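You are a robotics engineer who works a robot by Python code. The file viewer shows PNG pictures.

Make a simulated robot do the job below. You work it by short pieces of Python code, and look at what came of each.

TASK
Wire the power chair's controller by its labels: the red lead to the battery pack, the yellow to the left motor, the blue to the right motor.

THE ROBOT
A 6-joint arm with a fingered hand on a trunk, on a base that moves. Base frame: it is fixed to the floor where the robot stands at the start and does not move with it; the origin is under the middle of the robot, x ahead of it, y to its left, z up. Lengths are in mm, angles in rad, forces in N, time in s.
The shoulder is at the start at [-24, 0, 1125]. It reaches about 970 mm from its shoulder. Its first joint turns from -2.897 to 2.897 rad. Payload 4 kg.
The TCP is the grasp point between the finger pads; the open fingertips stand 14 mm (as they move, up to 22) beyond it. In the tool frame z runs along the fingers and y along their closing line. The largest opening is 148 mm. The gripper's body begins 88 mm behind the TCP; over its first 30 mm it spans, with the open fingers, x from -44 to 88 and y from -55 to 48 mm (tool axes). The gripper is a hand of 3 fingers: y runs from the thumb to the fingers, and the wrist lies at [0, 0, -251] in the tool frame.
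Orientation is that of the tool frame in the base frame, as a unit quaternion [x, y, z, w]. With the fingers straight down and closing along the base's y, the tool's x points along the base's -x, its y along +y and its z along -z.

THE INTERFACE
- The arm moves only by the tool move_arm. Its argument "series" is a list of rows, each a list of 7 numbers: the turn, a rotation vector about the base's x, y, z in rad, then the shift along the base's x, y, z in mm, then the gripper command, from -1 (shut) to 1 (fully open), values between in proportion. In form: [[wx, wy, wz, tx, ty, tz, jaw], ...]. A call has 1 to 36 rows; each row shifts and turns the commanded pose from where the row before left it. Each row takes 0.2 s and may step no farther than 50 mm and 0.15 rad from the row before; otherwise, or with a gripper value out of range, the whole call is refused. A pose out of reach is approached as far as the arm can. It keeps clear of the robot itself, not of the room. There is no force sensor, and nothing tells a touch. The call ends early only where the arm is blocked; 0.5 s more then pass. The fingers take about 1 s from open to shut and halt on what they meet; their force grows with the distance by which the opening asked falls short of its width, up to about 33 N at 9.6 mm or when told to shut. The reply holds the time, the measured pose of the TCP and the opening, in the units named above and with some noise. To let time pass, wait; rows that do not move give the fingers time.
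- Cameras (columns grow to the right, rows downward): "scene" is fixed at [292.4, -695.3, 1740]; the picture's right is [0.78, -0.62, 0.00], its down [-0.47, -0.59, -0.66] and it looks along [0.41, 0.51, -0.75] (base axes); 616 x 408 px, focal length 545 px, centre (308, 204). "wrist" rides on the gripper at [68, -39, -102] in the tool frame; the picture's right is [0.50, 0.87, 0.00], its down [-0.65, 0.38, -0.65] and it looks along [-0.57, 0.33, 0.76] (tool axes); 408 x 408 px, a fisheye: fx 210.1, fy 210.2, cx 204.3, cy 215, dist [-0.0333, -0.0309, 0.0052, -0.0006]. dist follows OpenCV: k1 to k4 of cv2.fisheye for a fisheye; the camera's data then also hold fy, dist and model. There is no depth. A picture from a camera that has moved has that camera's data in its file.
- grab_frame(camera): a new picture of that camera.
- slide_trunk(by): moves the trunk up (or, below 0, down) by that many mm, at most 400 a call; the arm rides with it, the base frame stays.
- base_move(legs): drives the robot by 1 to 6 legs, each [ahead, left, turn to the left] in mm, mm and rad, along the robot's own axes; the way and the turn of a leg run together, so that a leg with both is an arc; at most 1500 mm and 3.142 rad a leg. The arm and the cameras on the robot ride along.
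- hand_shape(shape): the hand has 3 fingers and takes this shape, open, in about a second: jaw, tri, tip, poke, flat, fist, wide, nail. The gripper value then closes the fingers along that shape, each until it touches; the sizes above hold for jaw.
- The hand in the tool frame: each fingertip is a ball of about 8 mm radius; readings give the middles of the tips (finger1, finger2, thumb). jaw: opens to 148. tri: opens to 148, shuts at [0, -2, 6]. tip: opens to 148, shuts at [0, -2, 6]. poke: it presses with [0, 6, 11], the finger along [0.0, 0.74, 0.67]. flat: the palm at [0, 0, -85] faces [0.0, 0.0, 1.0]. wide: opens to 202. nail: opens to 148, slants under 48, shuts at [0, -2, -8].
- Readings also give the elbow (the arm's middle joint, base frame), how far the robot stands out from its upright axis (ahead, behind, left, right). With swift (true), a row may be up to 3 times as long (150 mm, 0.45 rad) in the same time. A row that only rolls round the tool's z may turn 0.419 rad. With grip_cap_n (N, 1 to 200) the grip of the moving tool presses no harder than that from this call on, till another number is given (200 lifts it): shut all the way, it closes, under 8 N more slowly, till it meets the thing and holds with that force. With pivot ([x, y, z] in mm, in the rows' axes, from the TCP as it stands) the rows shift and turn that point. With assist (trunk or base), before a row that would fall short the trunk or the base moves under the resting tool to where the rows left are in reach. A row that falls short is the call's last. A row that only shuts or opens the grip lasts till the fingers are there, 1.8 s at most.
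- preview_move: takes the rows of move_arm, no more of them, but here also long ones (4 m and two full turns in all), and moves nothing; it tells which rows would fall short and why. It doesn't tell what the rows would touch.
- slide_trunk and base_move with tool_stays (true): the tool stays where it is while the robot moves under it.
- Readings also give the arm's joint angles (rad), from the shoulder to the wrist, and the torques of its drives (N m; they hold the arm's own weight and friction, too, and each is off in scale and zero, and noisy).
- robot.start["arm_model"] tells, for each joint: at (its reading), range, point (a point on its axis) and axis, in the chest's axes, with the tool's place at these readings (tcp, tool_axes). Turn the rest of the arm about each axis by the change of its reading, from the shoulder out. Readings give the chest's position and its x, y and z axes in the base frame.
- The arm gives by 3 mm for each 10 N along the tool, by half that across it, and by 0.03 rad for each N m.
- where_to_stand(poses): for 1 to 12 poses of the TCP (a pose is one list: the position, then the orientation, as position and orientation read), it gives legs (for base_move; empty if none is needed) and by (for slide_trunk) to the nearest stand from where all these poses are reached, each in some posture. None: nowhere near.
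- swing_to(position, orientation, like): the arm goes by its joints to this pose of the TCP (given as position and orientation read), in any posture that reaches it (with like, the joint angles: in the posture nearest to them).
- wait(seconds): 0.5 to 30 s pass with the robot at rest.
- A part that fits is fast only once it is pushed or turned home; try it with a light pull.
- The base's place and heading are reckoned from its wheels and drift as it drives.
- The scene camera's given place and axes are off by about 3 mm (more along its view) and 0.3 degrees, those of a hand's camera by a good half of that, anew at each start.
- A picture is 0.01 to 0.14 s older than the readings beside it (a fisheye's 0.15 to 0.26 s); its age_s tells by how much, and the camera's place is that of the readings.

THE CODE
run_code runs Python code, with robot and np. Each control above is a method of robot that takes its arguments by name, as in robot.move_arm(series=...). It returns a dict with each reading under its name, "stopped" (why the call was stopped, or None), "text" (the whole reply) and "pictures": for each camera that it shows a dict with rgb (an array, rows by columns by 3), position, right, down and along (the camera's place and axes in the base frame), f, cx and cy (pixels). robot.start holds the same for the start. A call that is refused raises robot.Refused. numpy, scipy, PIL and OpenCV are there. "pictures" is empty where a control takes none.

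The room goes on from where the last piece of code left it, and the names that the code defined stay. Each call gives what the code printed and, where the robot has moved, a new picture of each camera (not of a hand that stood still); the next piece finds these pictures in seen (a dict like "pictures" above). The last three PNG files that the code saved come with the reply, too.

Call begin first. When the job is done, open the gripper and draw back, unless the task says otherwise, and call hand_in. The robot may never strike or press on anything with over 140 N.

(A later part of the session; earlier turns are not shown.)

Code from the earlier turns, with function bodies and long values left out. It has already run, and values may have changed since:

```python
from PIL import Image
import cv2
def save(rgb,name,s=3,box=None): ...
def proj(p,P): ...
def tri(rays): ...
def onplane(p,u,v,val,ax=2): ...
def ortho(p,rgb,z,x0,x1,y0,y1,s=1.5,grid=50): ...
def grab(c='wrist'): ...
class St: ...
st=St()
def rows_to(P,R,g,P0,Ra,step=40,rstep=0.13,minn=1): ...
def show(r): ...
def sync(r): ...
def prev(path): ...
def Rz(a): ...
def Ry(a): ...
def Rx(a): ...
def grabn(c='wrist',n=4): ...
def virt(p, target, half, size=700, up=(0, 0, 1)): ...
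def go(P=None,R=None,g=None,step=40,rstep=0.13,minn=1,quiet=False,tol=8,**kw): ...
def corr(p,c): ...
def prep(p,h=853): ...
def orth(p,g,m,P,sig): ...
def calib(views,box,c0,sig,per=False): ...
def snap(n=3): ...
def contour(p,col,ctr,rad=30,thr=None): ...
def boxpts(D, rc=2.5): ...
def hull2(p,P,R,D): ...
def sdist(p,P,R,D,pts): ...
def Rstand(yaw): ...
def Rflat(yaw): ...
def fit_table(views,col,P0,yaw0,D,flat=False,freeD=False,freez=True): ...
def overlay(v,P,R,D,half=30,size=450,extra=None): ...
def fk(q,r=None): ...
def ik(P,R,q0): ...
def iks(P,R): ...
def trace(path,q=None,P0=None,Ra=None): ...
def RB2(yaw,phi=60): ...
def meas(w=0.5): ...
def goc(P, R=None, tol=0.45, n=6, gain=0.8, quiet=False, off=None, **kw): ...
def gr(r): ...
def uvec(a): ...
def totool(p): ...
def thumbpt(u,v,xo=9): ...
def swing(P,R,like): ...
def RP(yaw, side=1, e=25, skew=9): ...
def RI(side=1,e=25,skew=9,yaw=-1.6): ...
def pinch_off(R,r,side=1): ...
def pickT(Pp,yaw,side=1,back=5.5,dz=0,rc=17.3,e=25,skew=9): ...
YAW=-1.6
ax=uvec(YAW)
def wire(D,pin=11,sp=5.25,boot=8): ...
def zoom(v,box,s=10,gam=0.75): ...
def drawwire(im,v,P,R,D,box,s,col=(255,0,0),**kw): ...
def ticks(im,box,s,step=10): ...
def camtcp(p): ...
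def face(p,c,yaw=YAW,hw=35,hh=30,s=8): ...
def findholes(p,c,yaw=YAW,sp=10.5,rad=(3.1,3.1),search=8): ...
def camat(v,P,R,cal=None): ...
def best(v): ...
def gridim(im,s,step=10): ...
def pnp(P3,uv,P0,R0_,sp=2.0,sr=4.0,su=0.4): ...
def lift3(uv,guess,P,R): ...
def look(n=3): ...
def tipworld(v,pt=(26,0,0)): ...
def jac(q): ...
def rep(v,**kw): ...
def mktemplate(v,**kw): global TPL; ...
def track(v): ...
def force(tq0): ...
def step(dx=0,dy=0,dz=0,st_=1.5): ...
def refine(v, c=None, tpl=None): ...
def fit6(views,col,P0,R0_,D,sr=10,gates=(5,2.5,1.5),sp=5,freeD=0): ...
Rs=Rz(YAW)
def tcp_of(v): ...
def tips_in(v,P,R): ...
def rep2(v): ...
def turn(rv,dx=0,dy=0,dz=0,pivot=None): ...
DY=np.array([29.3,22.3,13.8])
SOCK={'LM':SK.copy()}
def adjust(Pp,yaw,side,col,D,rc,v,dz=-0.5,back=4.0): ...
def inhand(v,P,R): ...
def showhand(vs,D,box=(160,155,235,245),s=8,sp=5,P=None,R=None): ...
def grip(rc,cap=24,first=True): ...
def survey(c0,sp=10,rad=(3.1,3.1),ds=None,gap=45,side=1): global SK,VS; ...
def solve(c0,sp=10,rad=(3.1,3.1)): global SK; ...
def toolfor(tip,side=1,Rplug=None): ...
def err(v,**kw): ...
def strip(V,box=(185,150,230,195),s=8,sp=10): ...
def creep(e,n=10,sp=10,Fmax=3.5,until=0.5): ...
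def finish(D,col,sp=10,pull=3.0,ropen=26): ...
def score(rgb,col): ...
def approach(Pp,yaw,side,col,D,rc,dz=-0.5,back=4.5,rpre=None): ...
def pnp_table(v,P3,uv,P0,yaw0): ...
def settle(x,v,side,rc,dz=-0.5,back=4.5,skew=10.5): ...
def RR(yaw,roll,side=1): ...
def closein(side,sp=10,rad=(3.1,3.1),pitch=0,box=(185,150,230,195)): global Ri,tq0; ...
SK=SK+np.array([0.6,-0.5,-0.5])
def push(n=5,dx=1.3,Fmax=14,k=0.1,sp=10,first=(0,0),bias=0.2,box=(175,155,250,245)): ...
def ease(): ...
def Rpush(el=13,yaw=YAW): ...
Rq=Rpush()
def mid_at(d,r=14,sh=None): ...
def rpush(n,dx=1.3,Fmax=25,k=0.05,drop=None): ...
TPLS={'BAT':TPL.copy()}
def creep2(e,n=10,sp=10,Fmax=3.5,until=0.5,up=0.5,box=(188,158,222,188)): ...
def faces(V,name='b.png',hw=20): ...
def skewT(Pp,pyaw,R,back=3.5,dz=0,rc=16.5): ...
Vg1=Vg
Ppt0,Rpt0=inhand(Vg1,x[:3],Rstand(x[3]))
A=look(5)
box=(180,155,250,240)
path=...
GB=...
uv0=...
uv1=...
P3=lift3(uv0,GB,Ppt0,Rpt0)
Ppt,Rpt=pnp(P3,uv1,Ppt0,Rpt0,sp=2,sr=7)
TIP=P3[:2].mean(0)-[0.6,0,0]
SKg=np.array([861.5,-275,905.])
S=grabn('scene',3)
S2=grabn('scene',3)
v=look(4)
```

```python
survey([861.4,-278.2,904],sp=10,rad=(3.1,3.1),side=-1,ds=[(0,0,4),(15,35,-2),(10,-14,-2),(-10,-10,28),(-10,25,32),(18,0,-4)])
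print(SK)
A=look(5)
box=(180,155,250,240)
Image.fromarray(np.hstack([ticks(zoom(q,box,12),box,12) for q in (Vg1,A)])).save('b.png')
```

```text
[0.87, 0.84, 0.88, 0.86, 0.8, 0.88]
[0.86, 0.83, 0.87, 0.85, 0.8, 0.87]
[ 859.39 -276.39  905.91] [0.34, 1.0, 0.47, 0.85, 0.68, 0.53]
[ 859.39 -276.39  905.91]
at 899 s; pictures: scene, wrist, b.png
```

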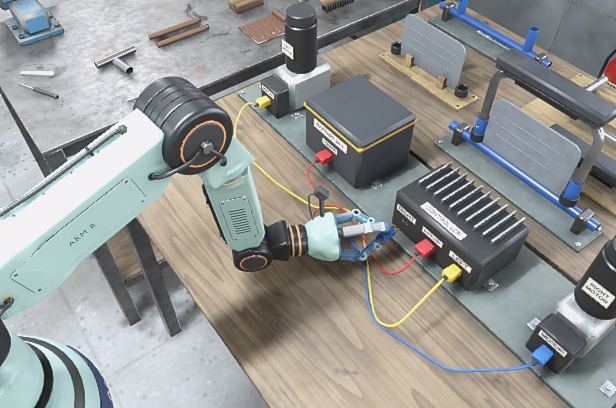

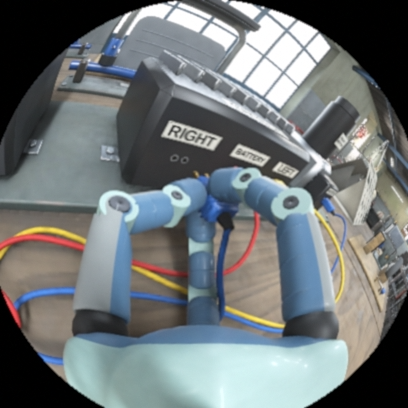

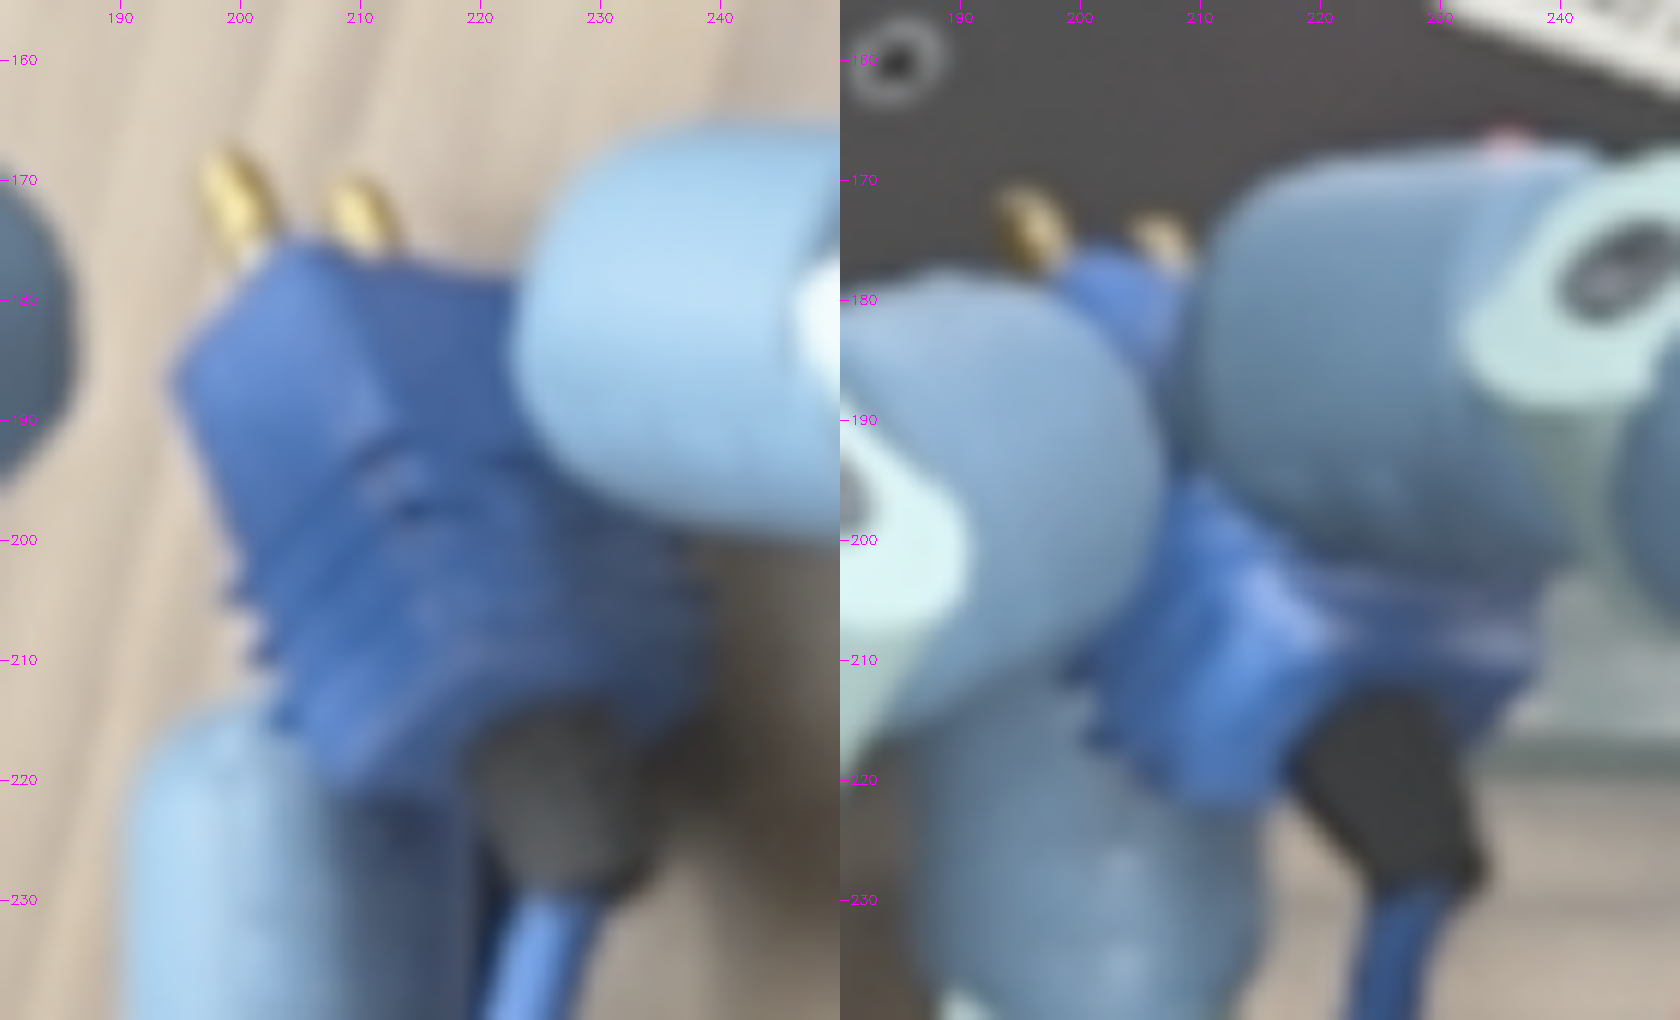

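```python
uv1=np.array([(194.7,170.2),(206.1,172.6),(228,228.5),(238.5,210),(207,221.2),(201.8,175.5),(199,211),(201.2,216.3),(226.8,212)])
Ppt,Rpt=pnp(P3,uv1,Ppt0,Rpt0,sp=2,sr=7); print(Ppt)
for pitch in (0,2,3,4):
    T,Ri=toolfor(SK-ax*12,-1,Rz(YAW)*Ry(pitch)); print(pitch,Ri.apply([0,0,1]).round(3),(Ri.apply([0,0,-251])+T).round(), (T+Ri.apply([-45,28,-50])).round(),(T+Ri.apply([-44,0,-100])).round())
print(Rpt.inv().apply(A['tips']-Ppt).round(1).tolist())
e=closein(-1,sp=10,rad=(3.1,3.1),pitch=3,box=(180,150,225,195)); print(e)
```

```text
pnp dP [ 0.41 -1.95 -2.61] drot in plug axes [-1.53  5.98 -0.64] res 0.75
[0.59 6.43 9.17]
0 [ 0.9  -0.43 -0.05] [ 590. -157.  918.] [ 757. -268.  863.] [ 724. -221.  866.]
2 [ 0.9  -0.43 -0.08] [ 591. -157.  927.] [ 755. -268.  866.] [ 723. -221.  871.]
3 [ 0.9  -0.43 -0.1 ] [ 591. -157.  931.] [ 755. -268.  867.] [ 722. -221.  873.]
4 [ 0.89 -0.43 -0.11] [ 592. -157.  936.] [ 754. -268.  869.] [ 722. -221.  875.]
[[-2.8, 4.8, 12.7], [-3.6, 5.1, -12.1], [-1.0, 16.0, 0.4]]
[ 815.86 -266.17  906.87] tool z [ 0.89 -0.44 -0.1 ] wrist [ 591.22 -156.91  931.39] every row is in reach
(array([ 859.4 , -275.96,  906.1 ]), 0.8588899970054626)
err(gap,left,up) [12.83  1.42  0.52] m 1.0 lag [-0.36 -1.43 -0.97] tq [-1.23, -23.47, 0.22, -2.58, -0.2, 1.35, 0.01] w 16.2
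err(gap,left,up) [8.5  0.43 0.64] m 0.99 lag [-0.22 -1.76 -0.09] tq [-1.17, -23.86, 0.16, -2.52, -0.26, 1.28, 0.03] w 16.2
err(gap,left,up) [6.87 0.25 0.72] m 0.99 lag [-0.93 -2.14 -1.5 ] tq [-1.5, -23.77, 0.33, -2.53, -0.19, 1.31, 0.07] w 16.2
err(gap,left,up) [ 4.   -0.09 -0.19] m 0.99 lag [-0.11 -1.88 -1.08] tq [-1.26, -23.37, 0.5, -2.7, -0.22, 1.28, 0.06] w 16.2
[ 4.   -0.09 -0.19]
at 905 s; pictures: scene, wrist, a.png
```

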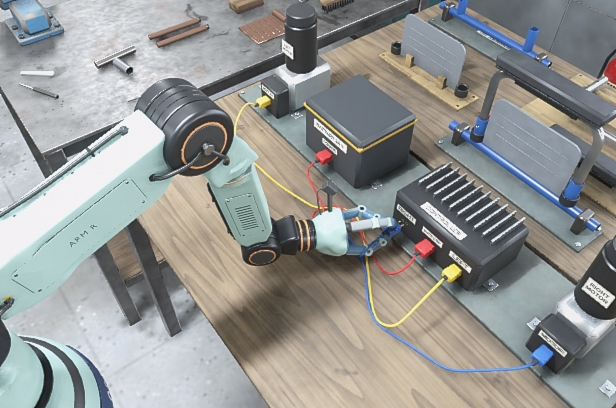

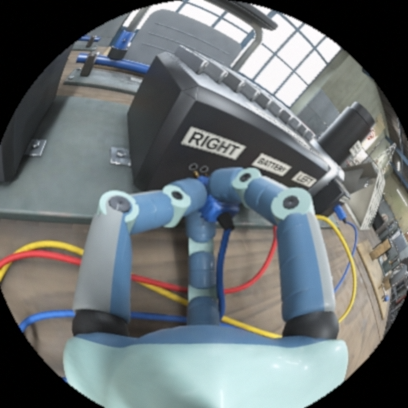

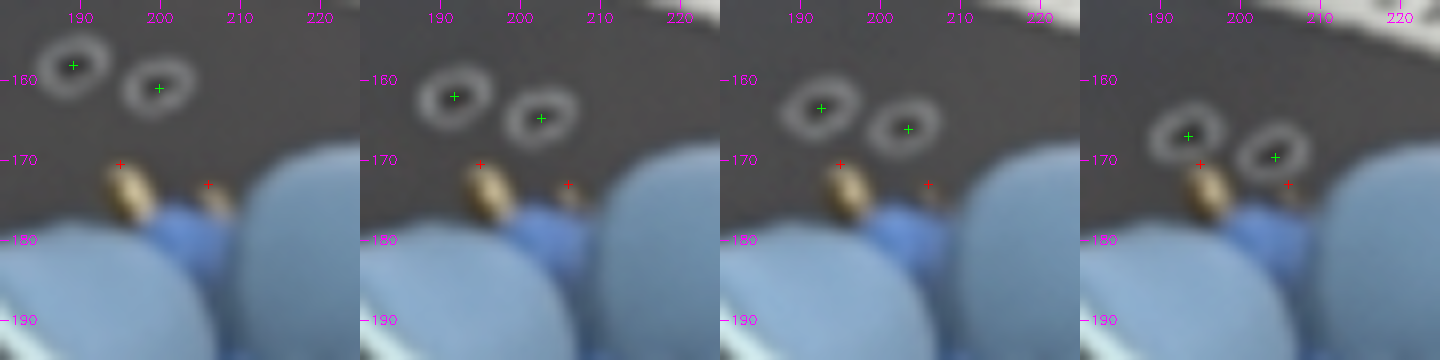

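```python
e=creep2(e,n=10,sp=10,Fmax=4,up=0.4,box=(184,158,218,188))
```

```text
err [ 2.76  0.22 -0.11] F [ 0.25 -0.05 -0.12] w 16.2
err [ 1.32  0.46 -0.07] F [ 0.78 -0.2  -0.11] w 16.2
err [ 0.11  0.12 -0.2 ] F [-0.3   0.27  0.08] w 16.2
err [-0.84 -0.49  0.13] F [0.22 0.07 0.11] w 16.2
err [-2.27 -0.58 -0.31] F [ 0.53 -0.15  0.13] w 16.2
err [-3.24 -0.43 -0.61] F [0.76 0.37 0.3 ] w 16.2
err [-3.72 -0.51 -0.62] F [2.86 0.51 0.32] w 16.2
err [-4.66 -0.12 -0.33] F [3.63 1.02 0.51] w 16.2
err [-5.66  0.02 -0.36] F [3.5  1.01 0.35] w 16.2
err [-6.35  0.37 -0.14] F [ 5.22  0.1  -0.1 ] w 16.2
at 914 s; pictures: scene, wrist, a.png
```

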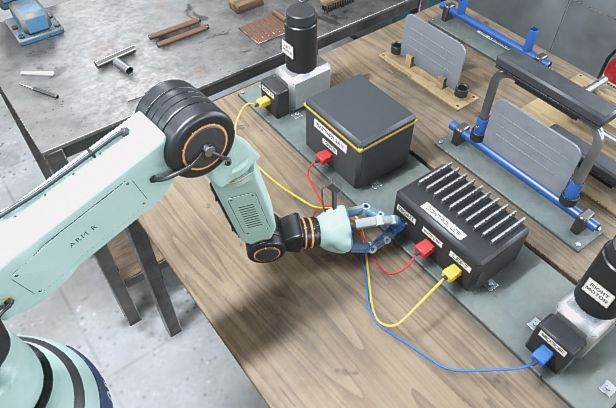

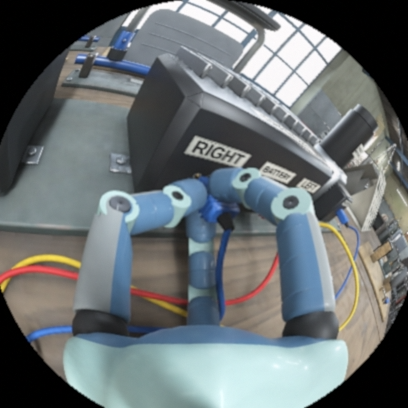

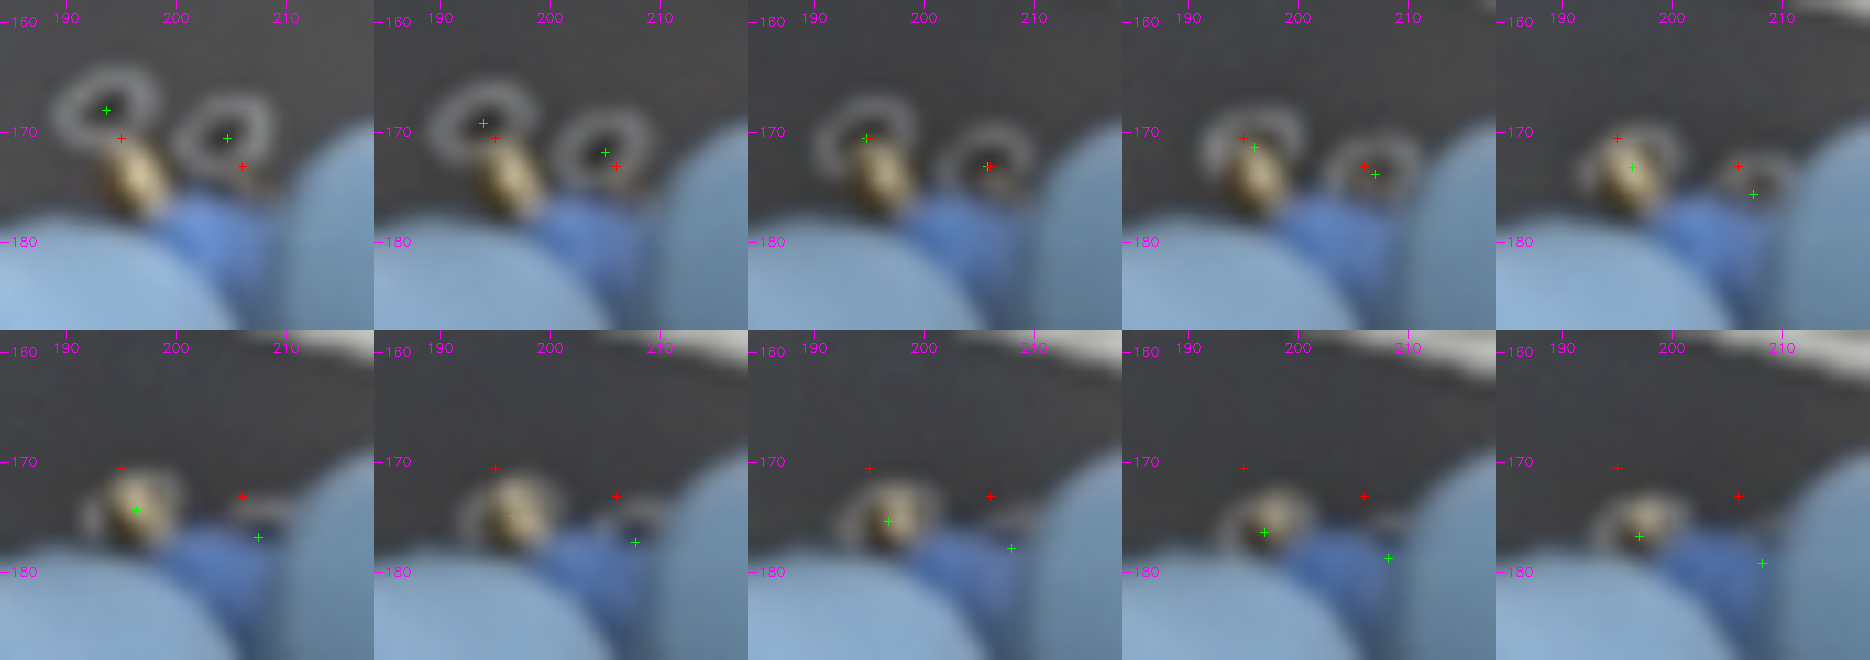

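```python
V=push(10,sp=10,bias=-0.27,k=0.2,Fmax=18,first=(-0.4,0)); faces(V)
```

```text
tcp-SK [-26.08   9.95   1.61] hole px [203.57 178.17] F [ 6.03  0.75 -0.1 ] w 16.1
tcp-SK [-24.4    9.11   0.97] hole px [203.81 179.03] F [ 5.87 -0.15 -1.  ] w 16.2
tcp-SK [-24.19   9.12   1.28] hole px [203.68 179.54] F [ 8.27 -1.53  0.75] w 16.2
tcp-SK [-23.76   9.27   1.01] hole px [204.23 179.75] F [10.54 -1.23 -0.63] w 16.3
tcp-SK [-23.39   8.86   0.91] hole px [204.   179.92] F [12.8  -3.86 -0.84] w 16.3
tcp-SK [-22.92   9.14   1.2 ] hole px [204.3  180.74] F [15.   -2.78  1.24] w 16.3
tcp-SK [-22.66   9.26   1.24] hole px [204.52 181.07] F [17.79 -2.89  1.38] w 16.2
tcp-SK [-22.53   9.26   1.2 ] hole px [204.6  181.16] F [18.94 -3.01  0.98] w 16.2
at 922 s; pictures: scene, wrist, a.png, b.png
```

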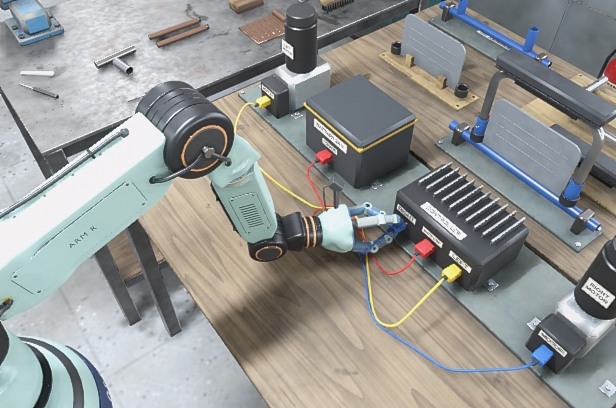

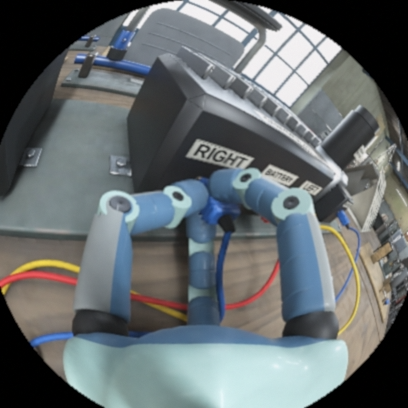

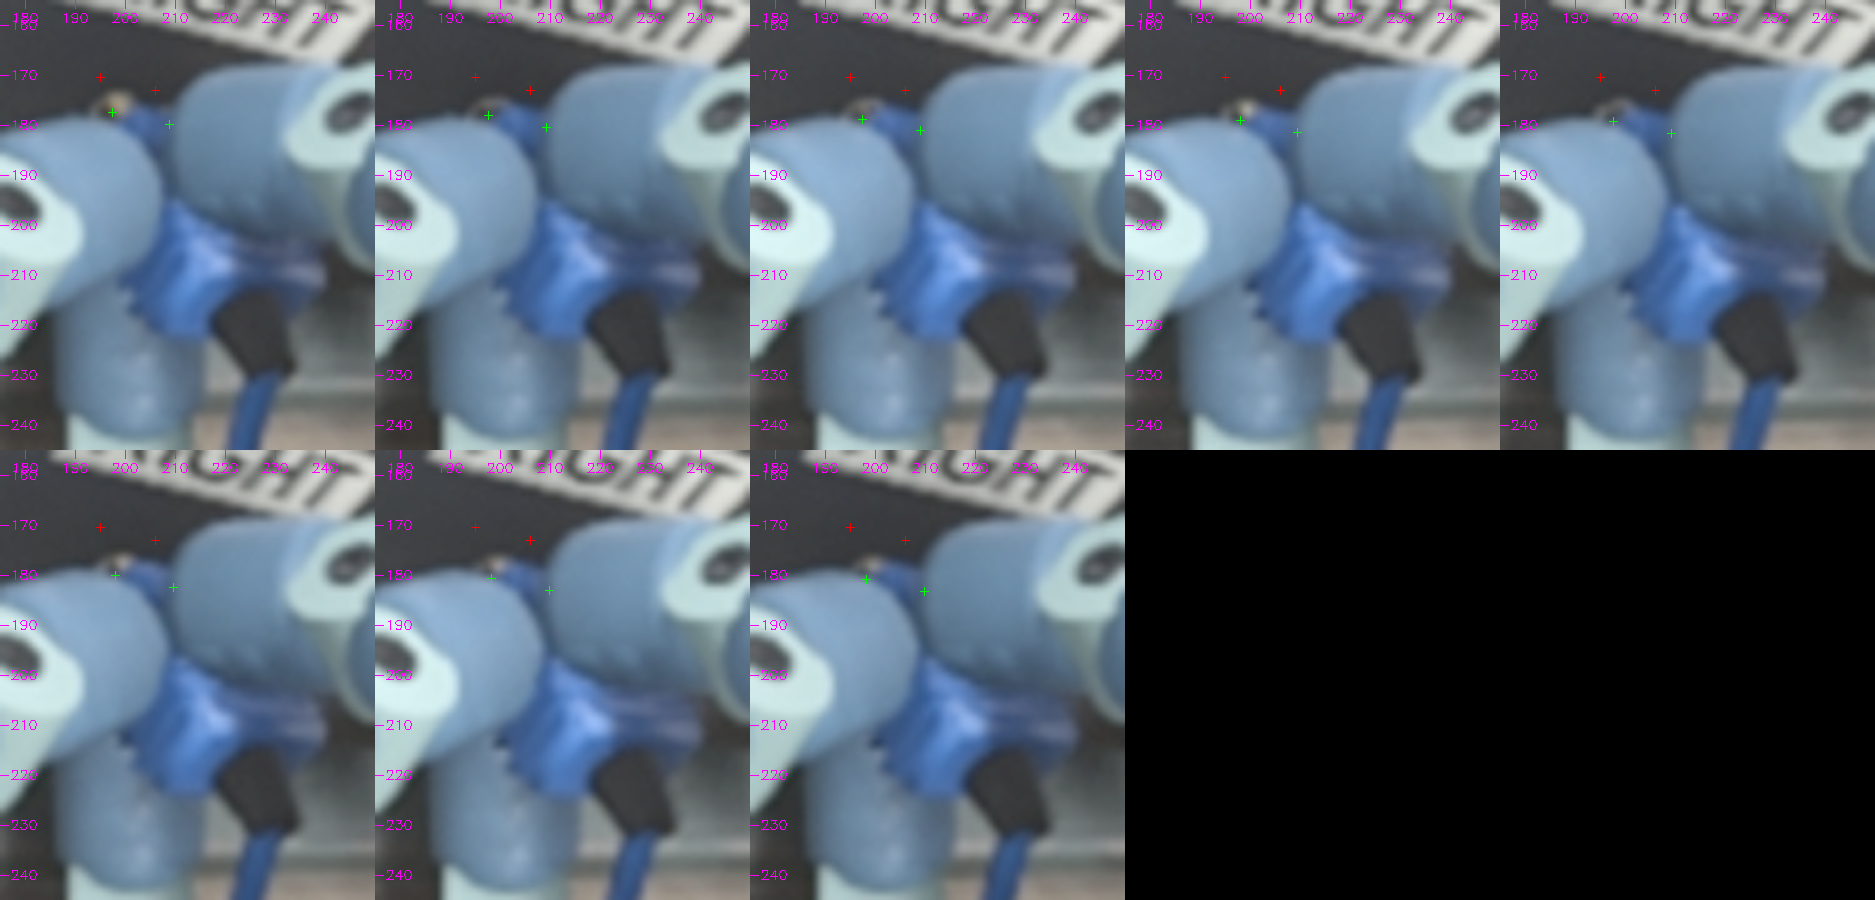

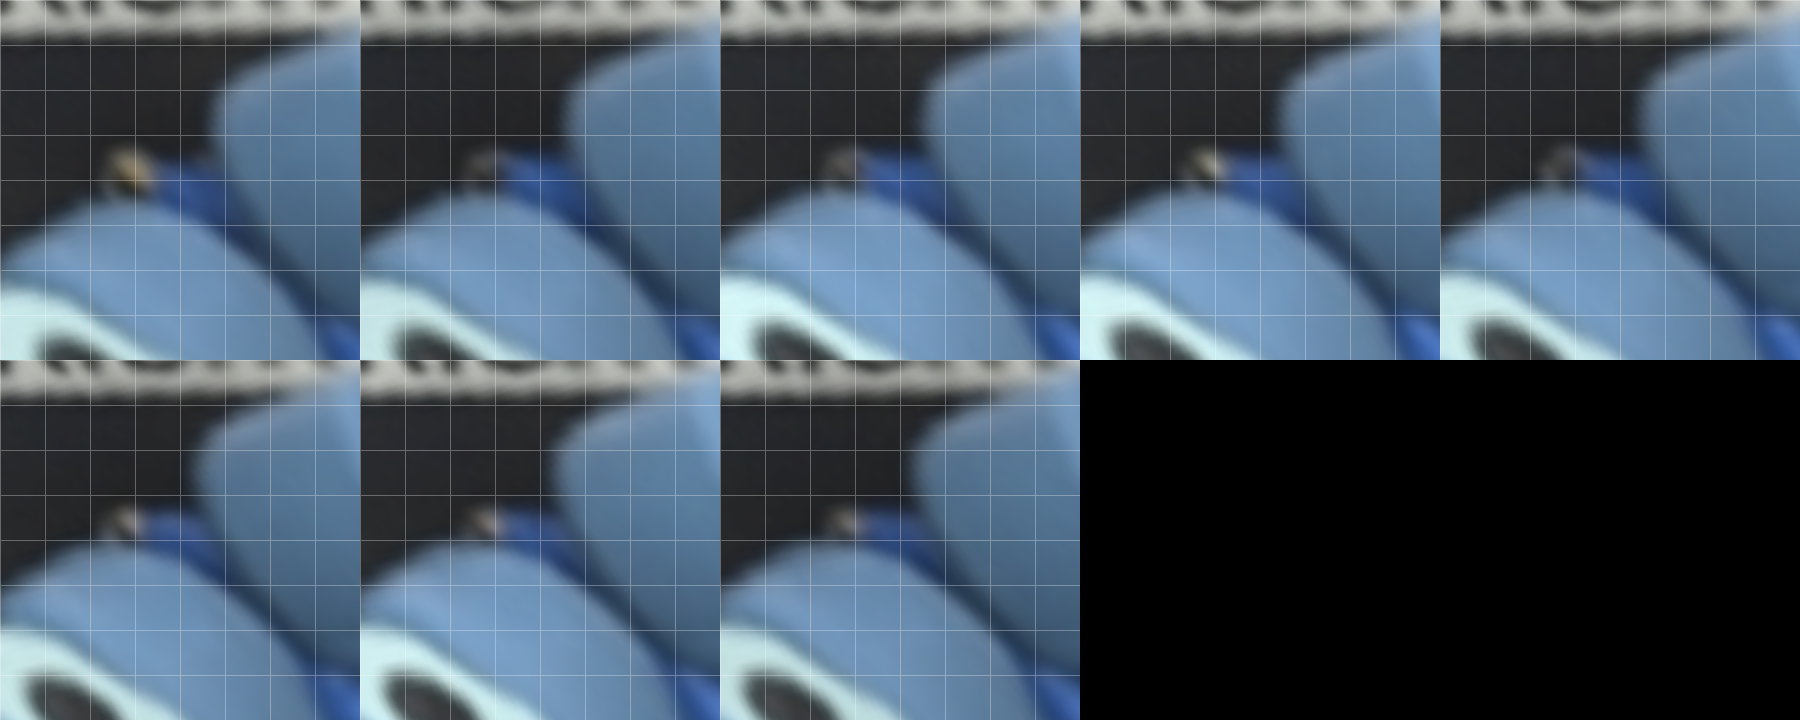

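```python
V=[]
for rv in [(0,-1.2,0),(0,-1.0,0),(0,0,-1.5),(0,0,-1.5),(0,0,3),(0,0,1.5),(0,0,-1.5)]:
    v=turn(rv); print(rv,end=' '); F=rep2(v); V.append(v)
    if F[0]<13: break
print(st.R.apply([0,0,-251])+st.P); faces(V)
```

```text
(0, -1.2, 0) tcp-SK [-21.43   9.73   0.66] hole px [205.68 182.33] F [17.01 -2.85  1.87] w 16.5
(0, -1.0, 0) tcp-SK [-20.86   9.29   0.2 ] hole px [205.51 182.71] F [16.56 -3.89  2.04] w 16.5
(0, 0, -1.5) tcp-SK [-18.23   9.48  -0.17] hole px [206.57 184.67] F [13.08 -2.62  1.24] w 16.5
(0, 0, -1.5) tcp-SK [-17.79   9.88  -0.4 ] hole px [206.76 184.62] F [11.64 -1.55  0.84] w 16.5
[ 626.5  -145.77  923.32]
at 927 s; pictures: scene, wrist, b.png
```

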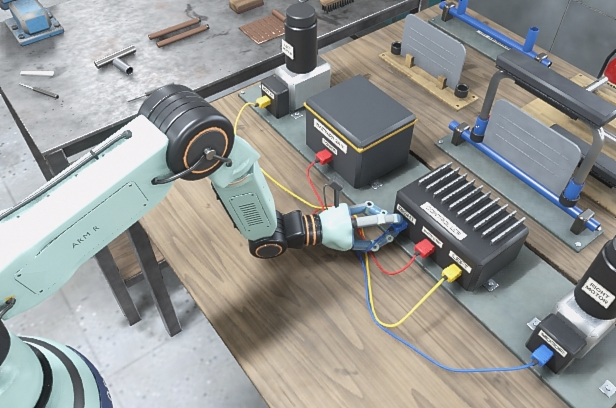

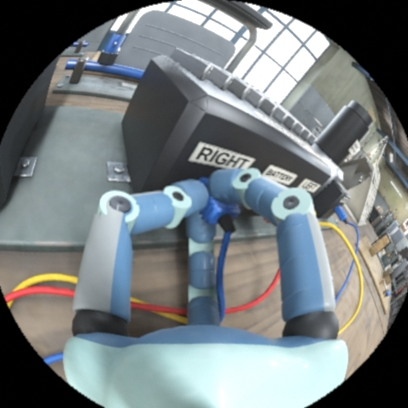

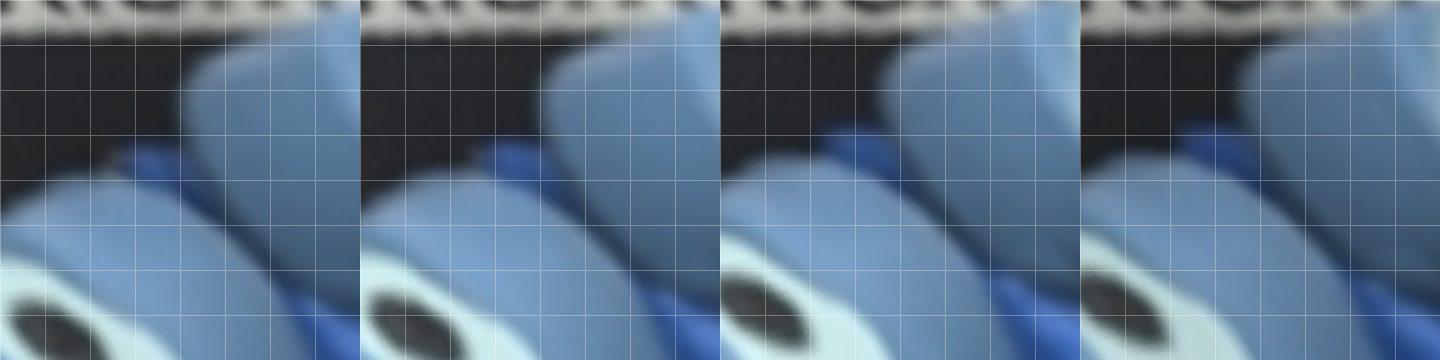

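```python
V=push(6,sp=10,bias=-0.2,k=0.2,Fmax=20,first=(0,0)); faces(V)
```

```text
tcp-SK [-17.62   9.98  -0.28] hole px [206.87 184.93] F [14.83 -2.53  0.71] w 16.4
tcp-SK [-17.43   9.9   -0.32] hole px [206.92 185.07] F [15.08 -2.71  1.04] w 16.4
tcp-SK [-16.84  10.21  -0.25] hole px [207.52 185.81] F [17.21 -2.76  1.08] w 16.4
tcp-SK [-16.18  10.    -0.59] hole px [207.91 186.11] F [18.02 -2.06  0.52] w 16.5
tcp-SK [-15.97   9.87  -0.52] hole px [207.82 186.38] F [22.11 -3.4   0.85] w 16.5
at 931 s; pictures: scene, wrist, a.png, b.png
```

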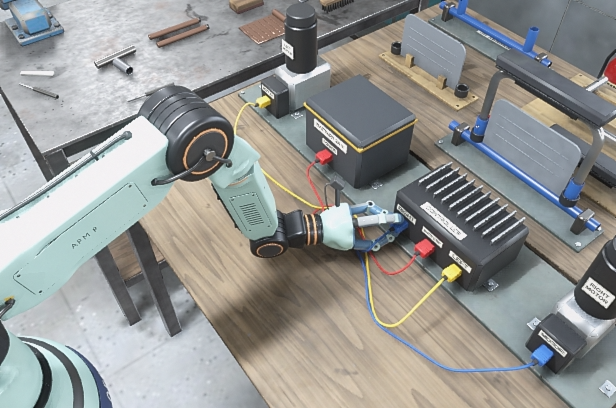

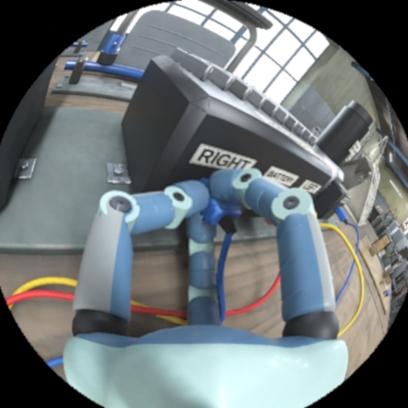

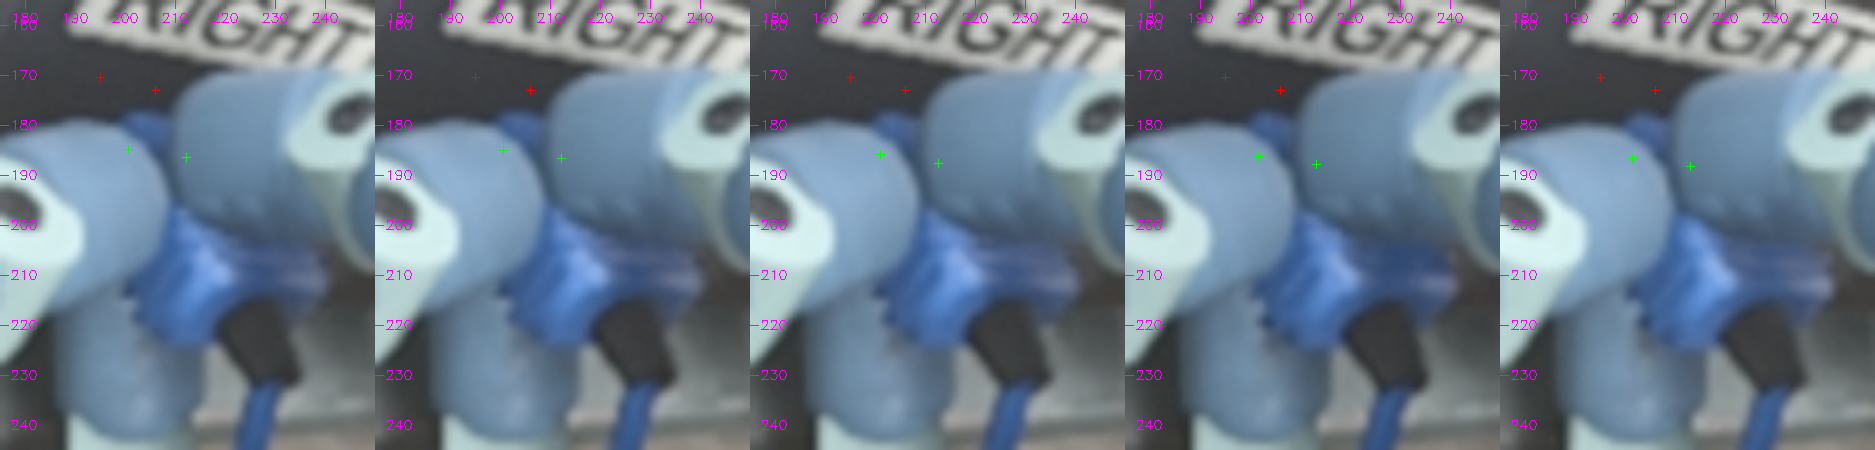

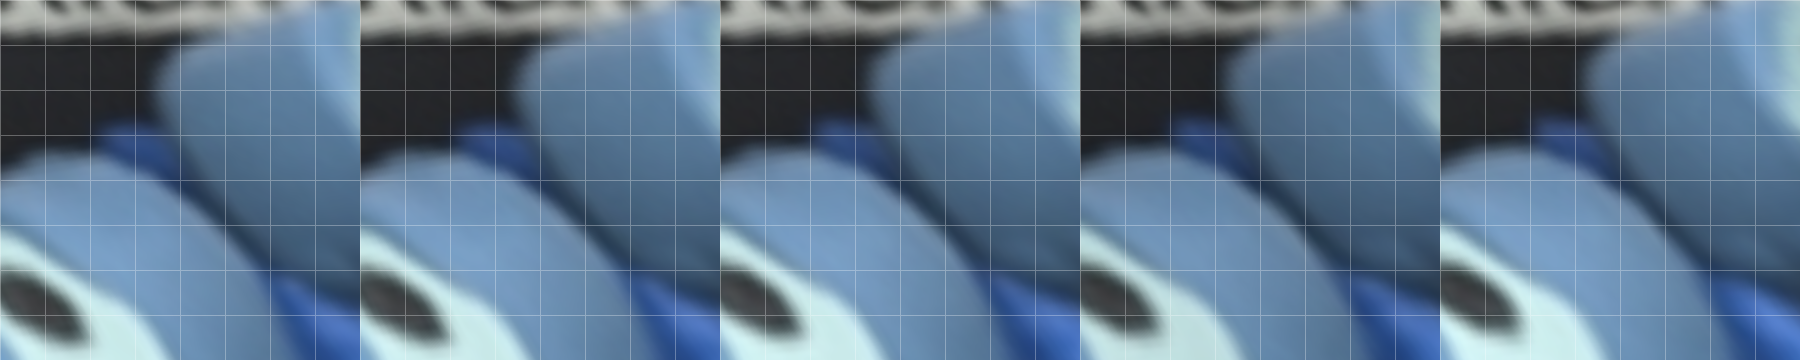

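```python
finish(DY,'b',sp=10)
SOCK['R']=SK.copy(); TPLS['R']=TPL.copy()
```

```text
tcp-SK [-16.3    9.08  -0.88] hole px [207.02 185.55] F [ 7.45 -2.33  1.  ] w 16.4
tcp-SK [-16.57   9.05  -1.02] hole px [206.95 185.12] F [ 3.47 -0.42 -0.66] w 16.5
tcp-SK [-16.58   9.07  -1.01] hole px [206.96 185.12] F [ 3.8  -0.63 -0.55] w 16.5
tcp-SK [-16.86   8.62  -1.12] hole px [206.38 184.64] F [-0.93 -2.65 -0.37] w 16.5
tcp-SK [-16.97   8.34  -1.14] hole px [206.02 184.47] F [-2.37 -2.82 -0.23] w 16.5
tcp-SK [-16.59   8.88  -0.66] hole px [206.48 185.44] F [ 6.8  -2.49  1.8 ] w 16.5
tcp-SK [-16.86   8.9   -0.74] hole px [206.41 185.07] F [ 3.34 -1.78  0.26] w 16.5
at 944 s; pictures: scene, wrist, a.png, b.png
```

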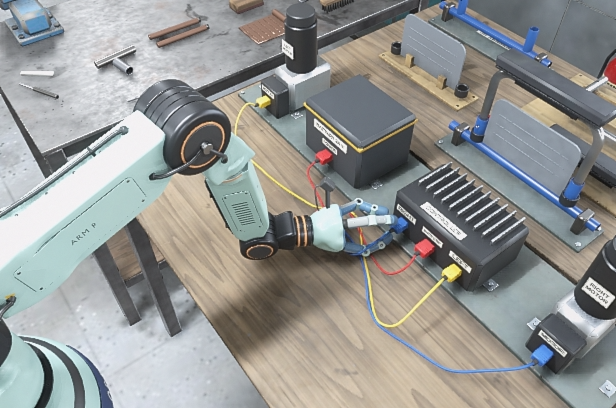

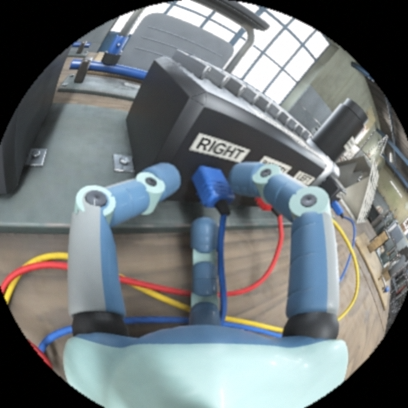

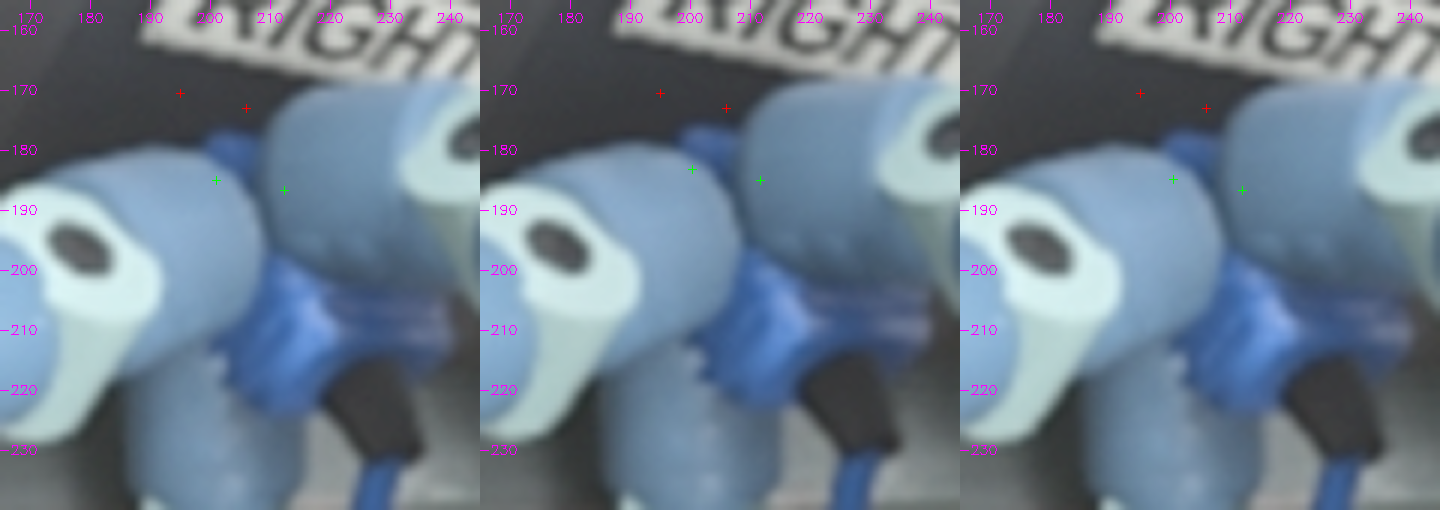

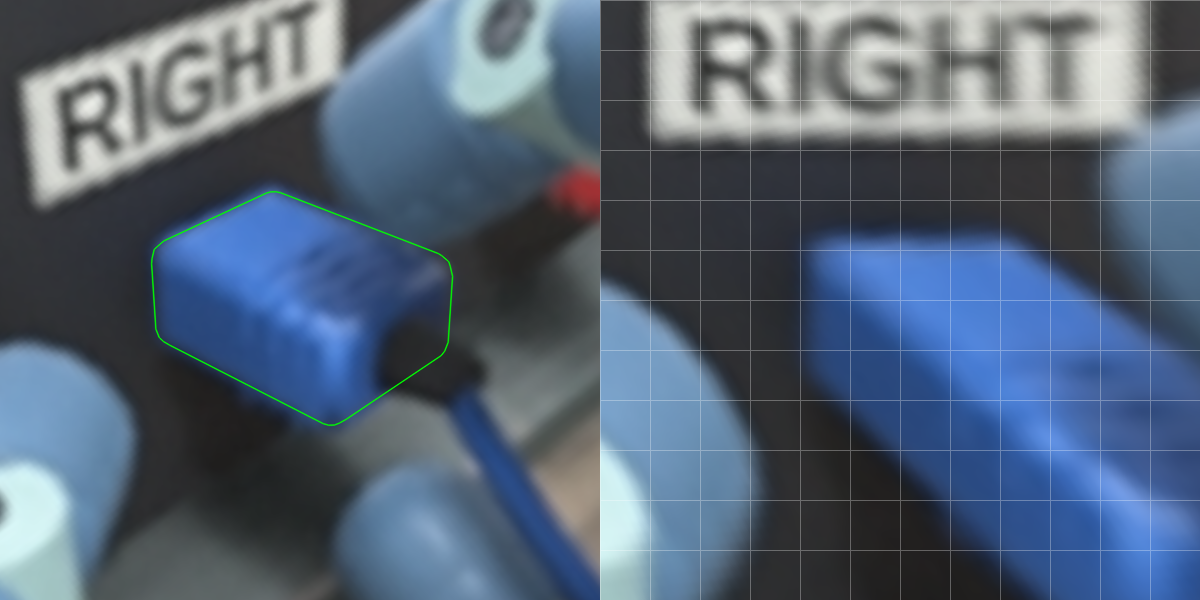

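```python
P1=st.P-st.R.apply([0,0,1])*12+[0,12,6]
go(P1,step=4,quiet=True); go(P1+[0,4,35],step=6,quiet=True); v=look(2); save(v['rgb'],'a.png',2)
S=grabn('scene',3); save(S['rgb'],'b.png',5,(260,150,480,330))
```

```text
at 948 s; pictures: scene, wrist, a.png, b.png
```

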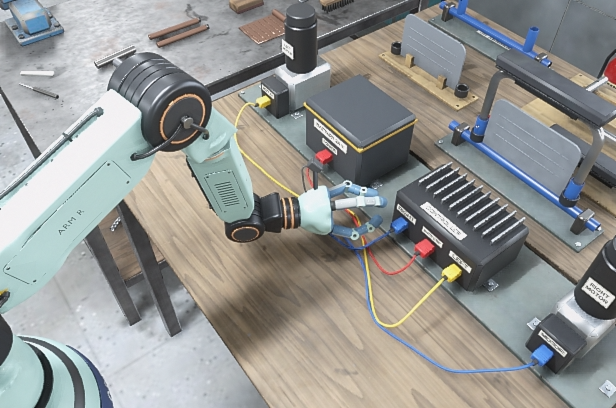

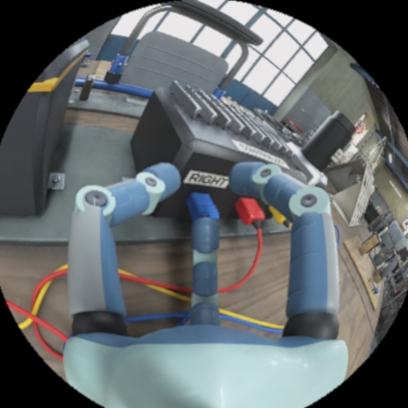

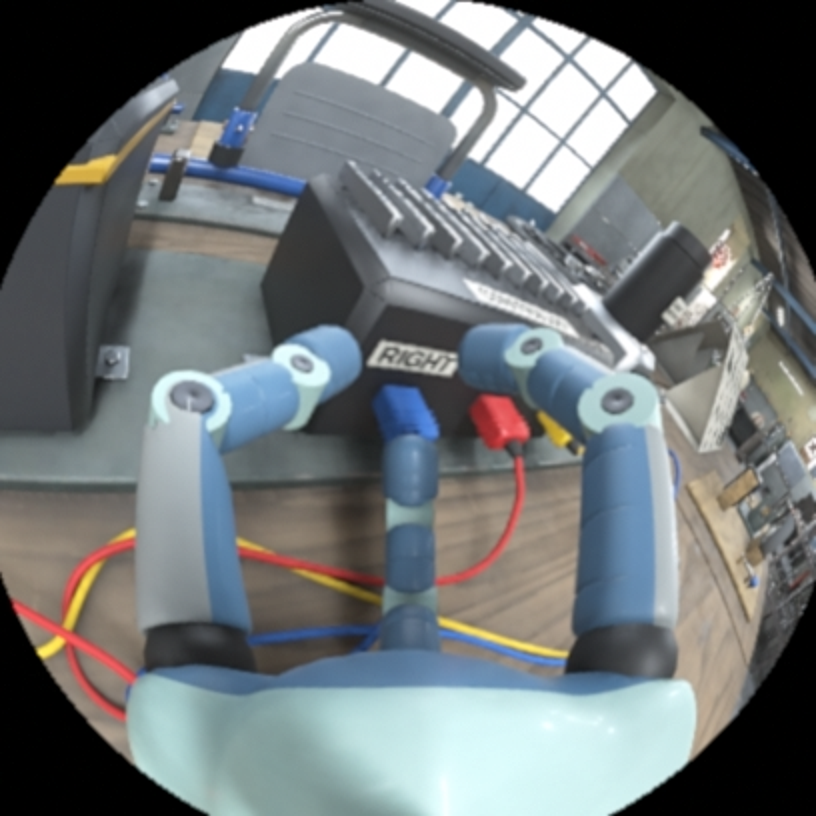

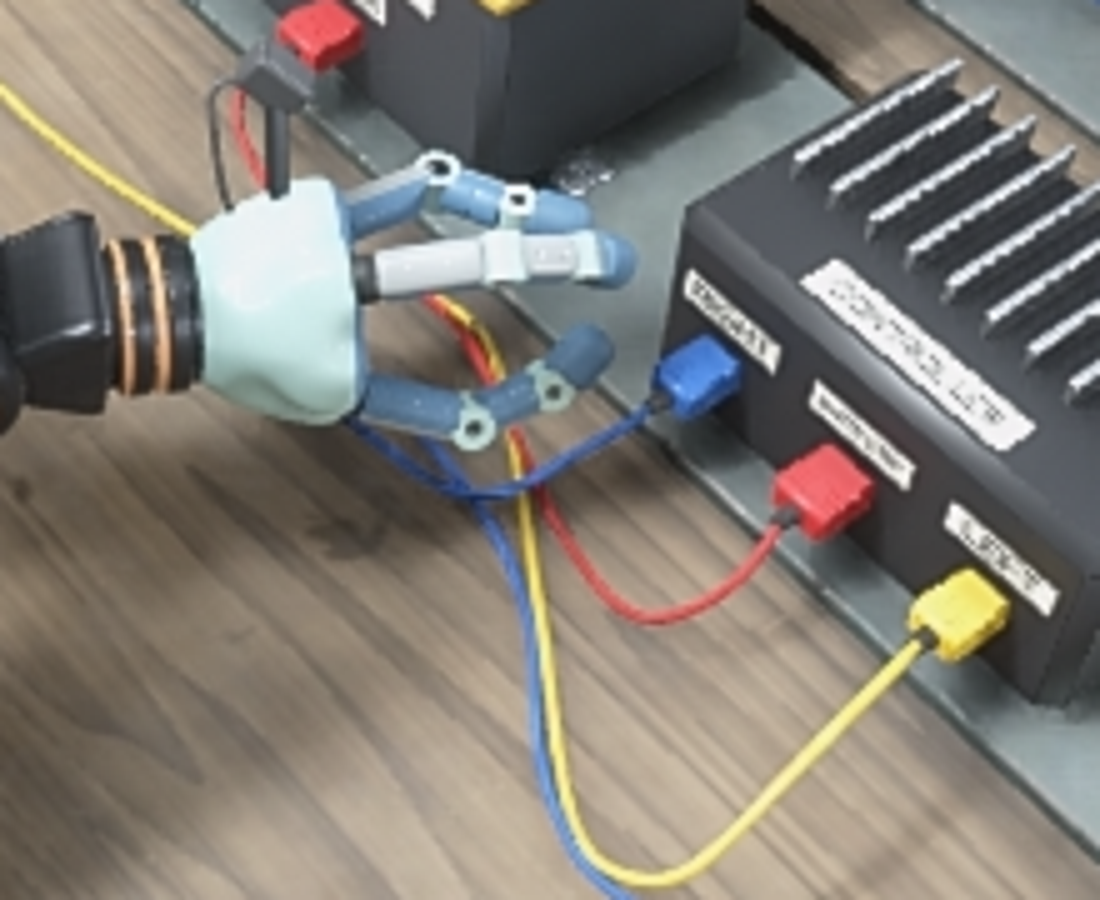

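```python
SK=SOCK['LM'].copy()
pth=[(st.P+[-15,10,80],st.R),([770,-60,1040],Rq),(SK-ax*75+[0,0,110],Rq),(SK+Rs.apply([-55,-15,28]),Rq),(SK-ax*35+[0,0,6],Rq)]
trace(pth)
for P,R in pth[:3]: go(P,R,step=30,rstep=0.11,quiet=True)
go(*pth[3],g=gr(30),step=12,quiet=True); v=look(4)
def showplug(v,D):
    Image.fromarray(np.hstack([overlay(v,SK-ax*D[0]/2,Rs,D,half=35,size=700),gridim(face(v,SK,hw=35,hh=35,s=10),10,5)])).save('b.png')
showplug(v,DY)
```

```text
[ 800.05 -225.19 1029.95] [-0.17  0.79  1.98 -2.43  1.3  -1.77] maxstep 0.02 
[ 770.  -60. 1040.] [-0.32  0.62  2.15 -2.75  1.09 -0.14] maxstep 0.15 
[ 797.43  200.39 1016.84] [-0.75  0.92  1.52 -2.15  0.98 -0.57] maxstep 0.07 
[817.01 184.84 934.84] [-0.7   1.1   1.42 -2.25  1.   -0.47] maxstep 0.02 
[837.42 199.27 912.84] [-0.69  1.2   1.27 -2.22  0.96 -0.52] maxstep 0.01
at 957 s; pictures: scene, wrist, b.png
```

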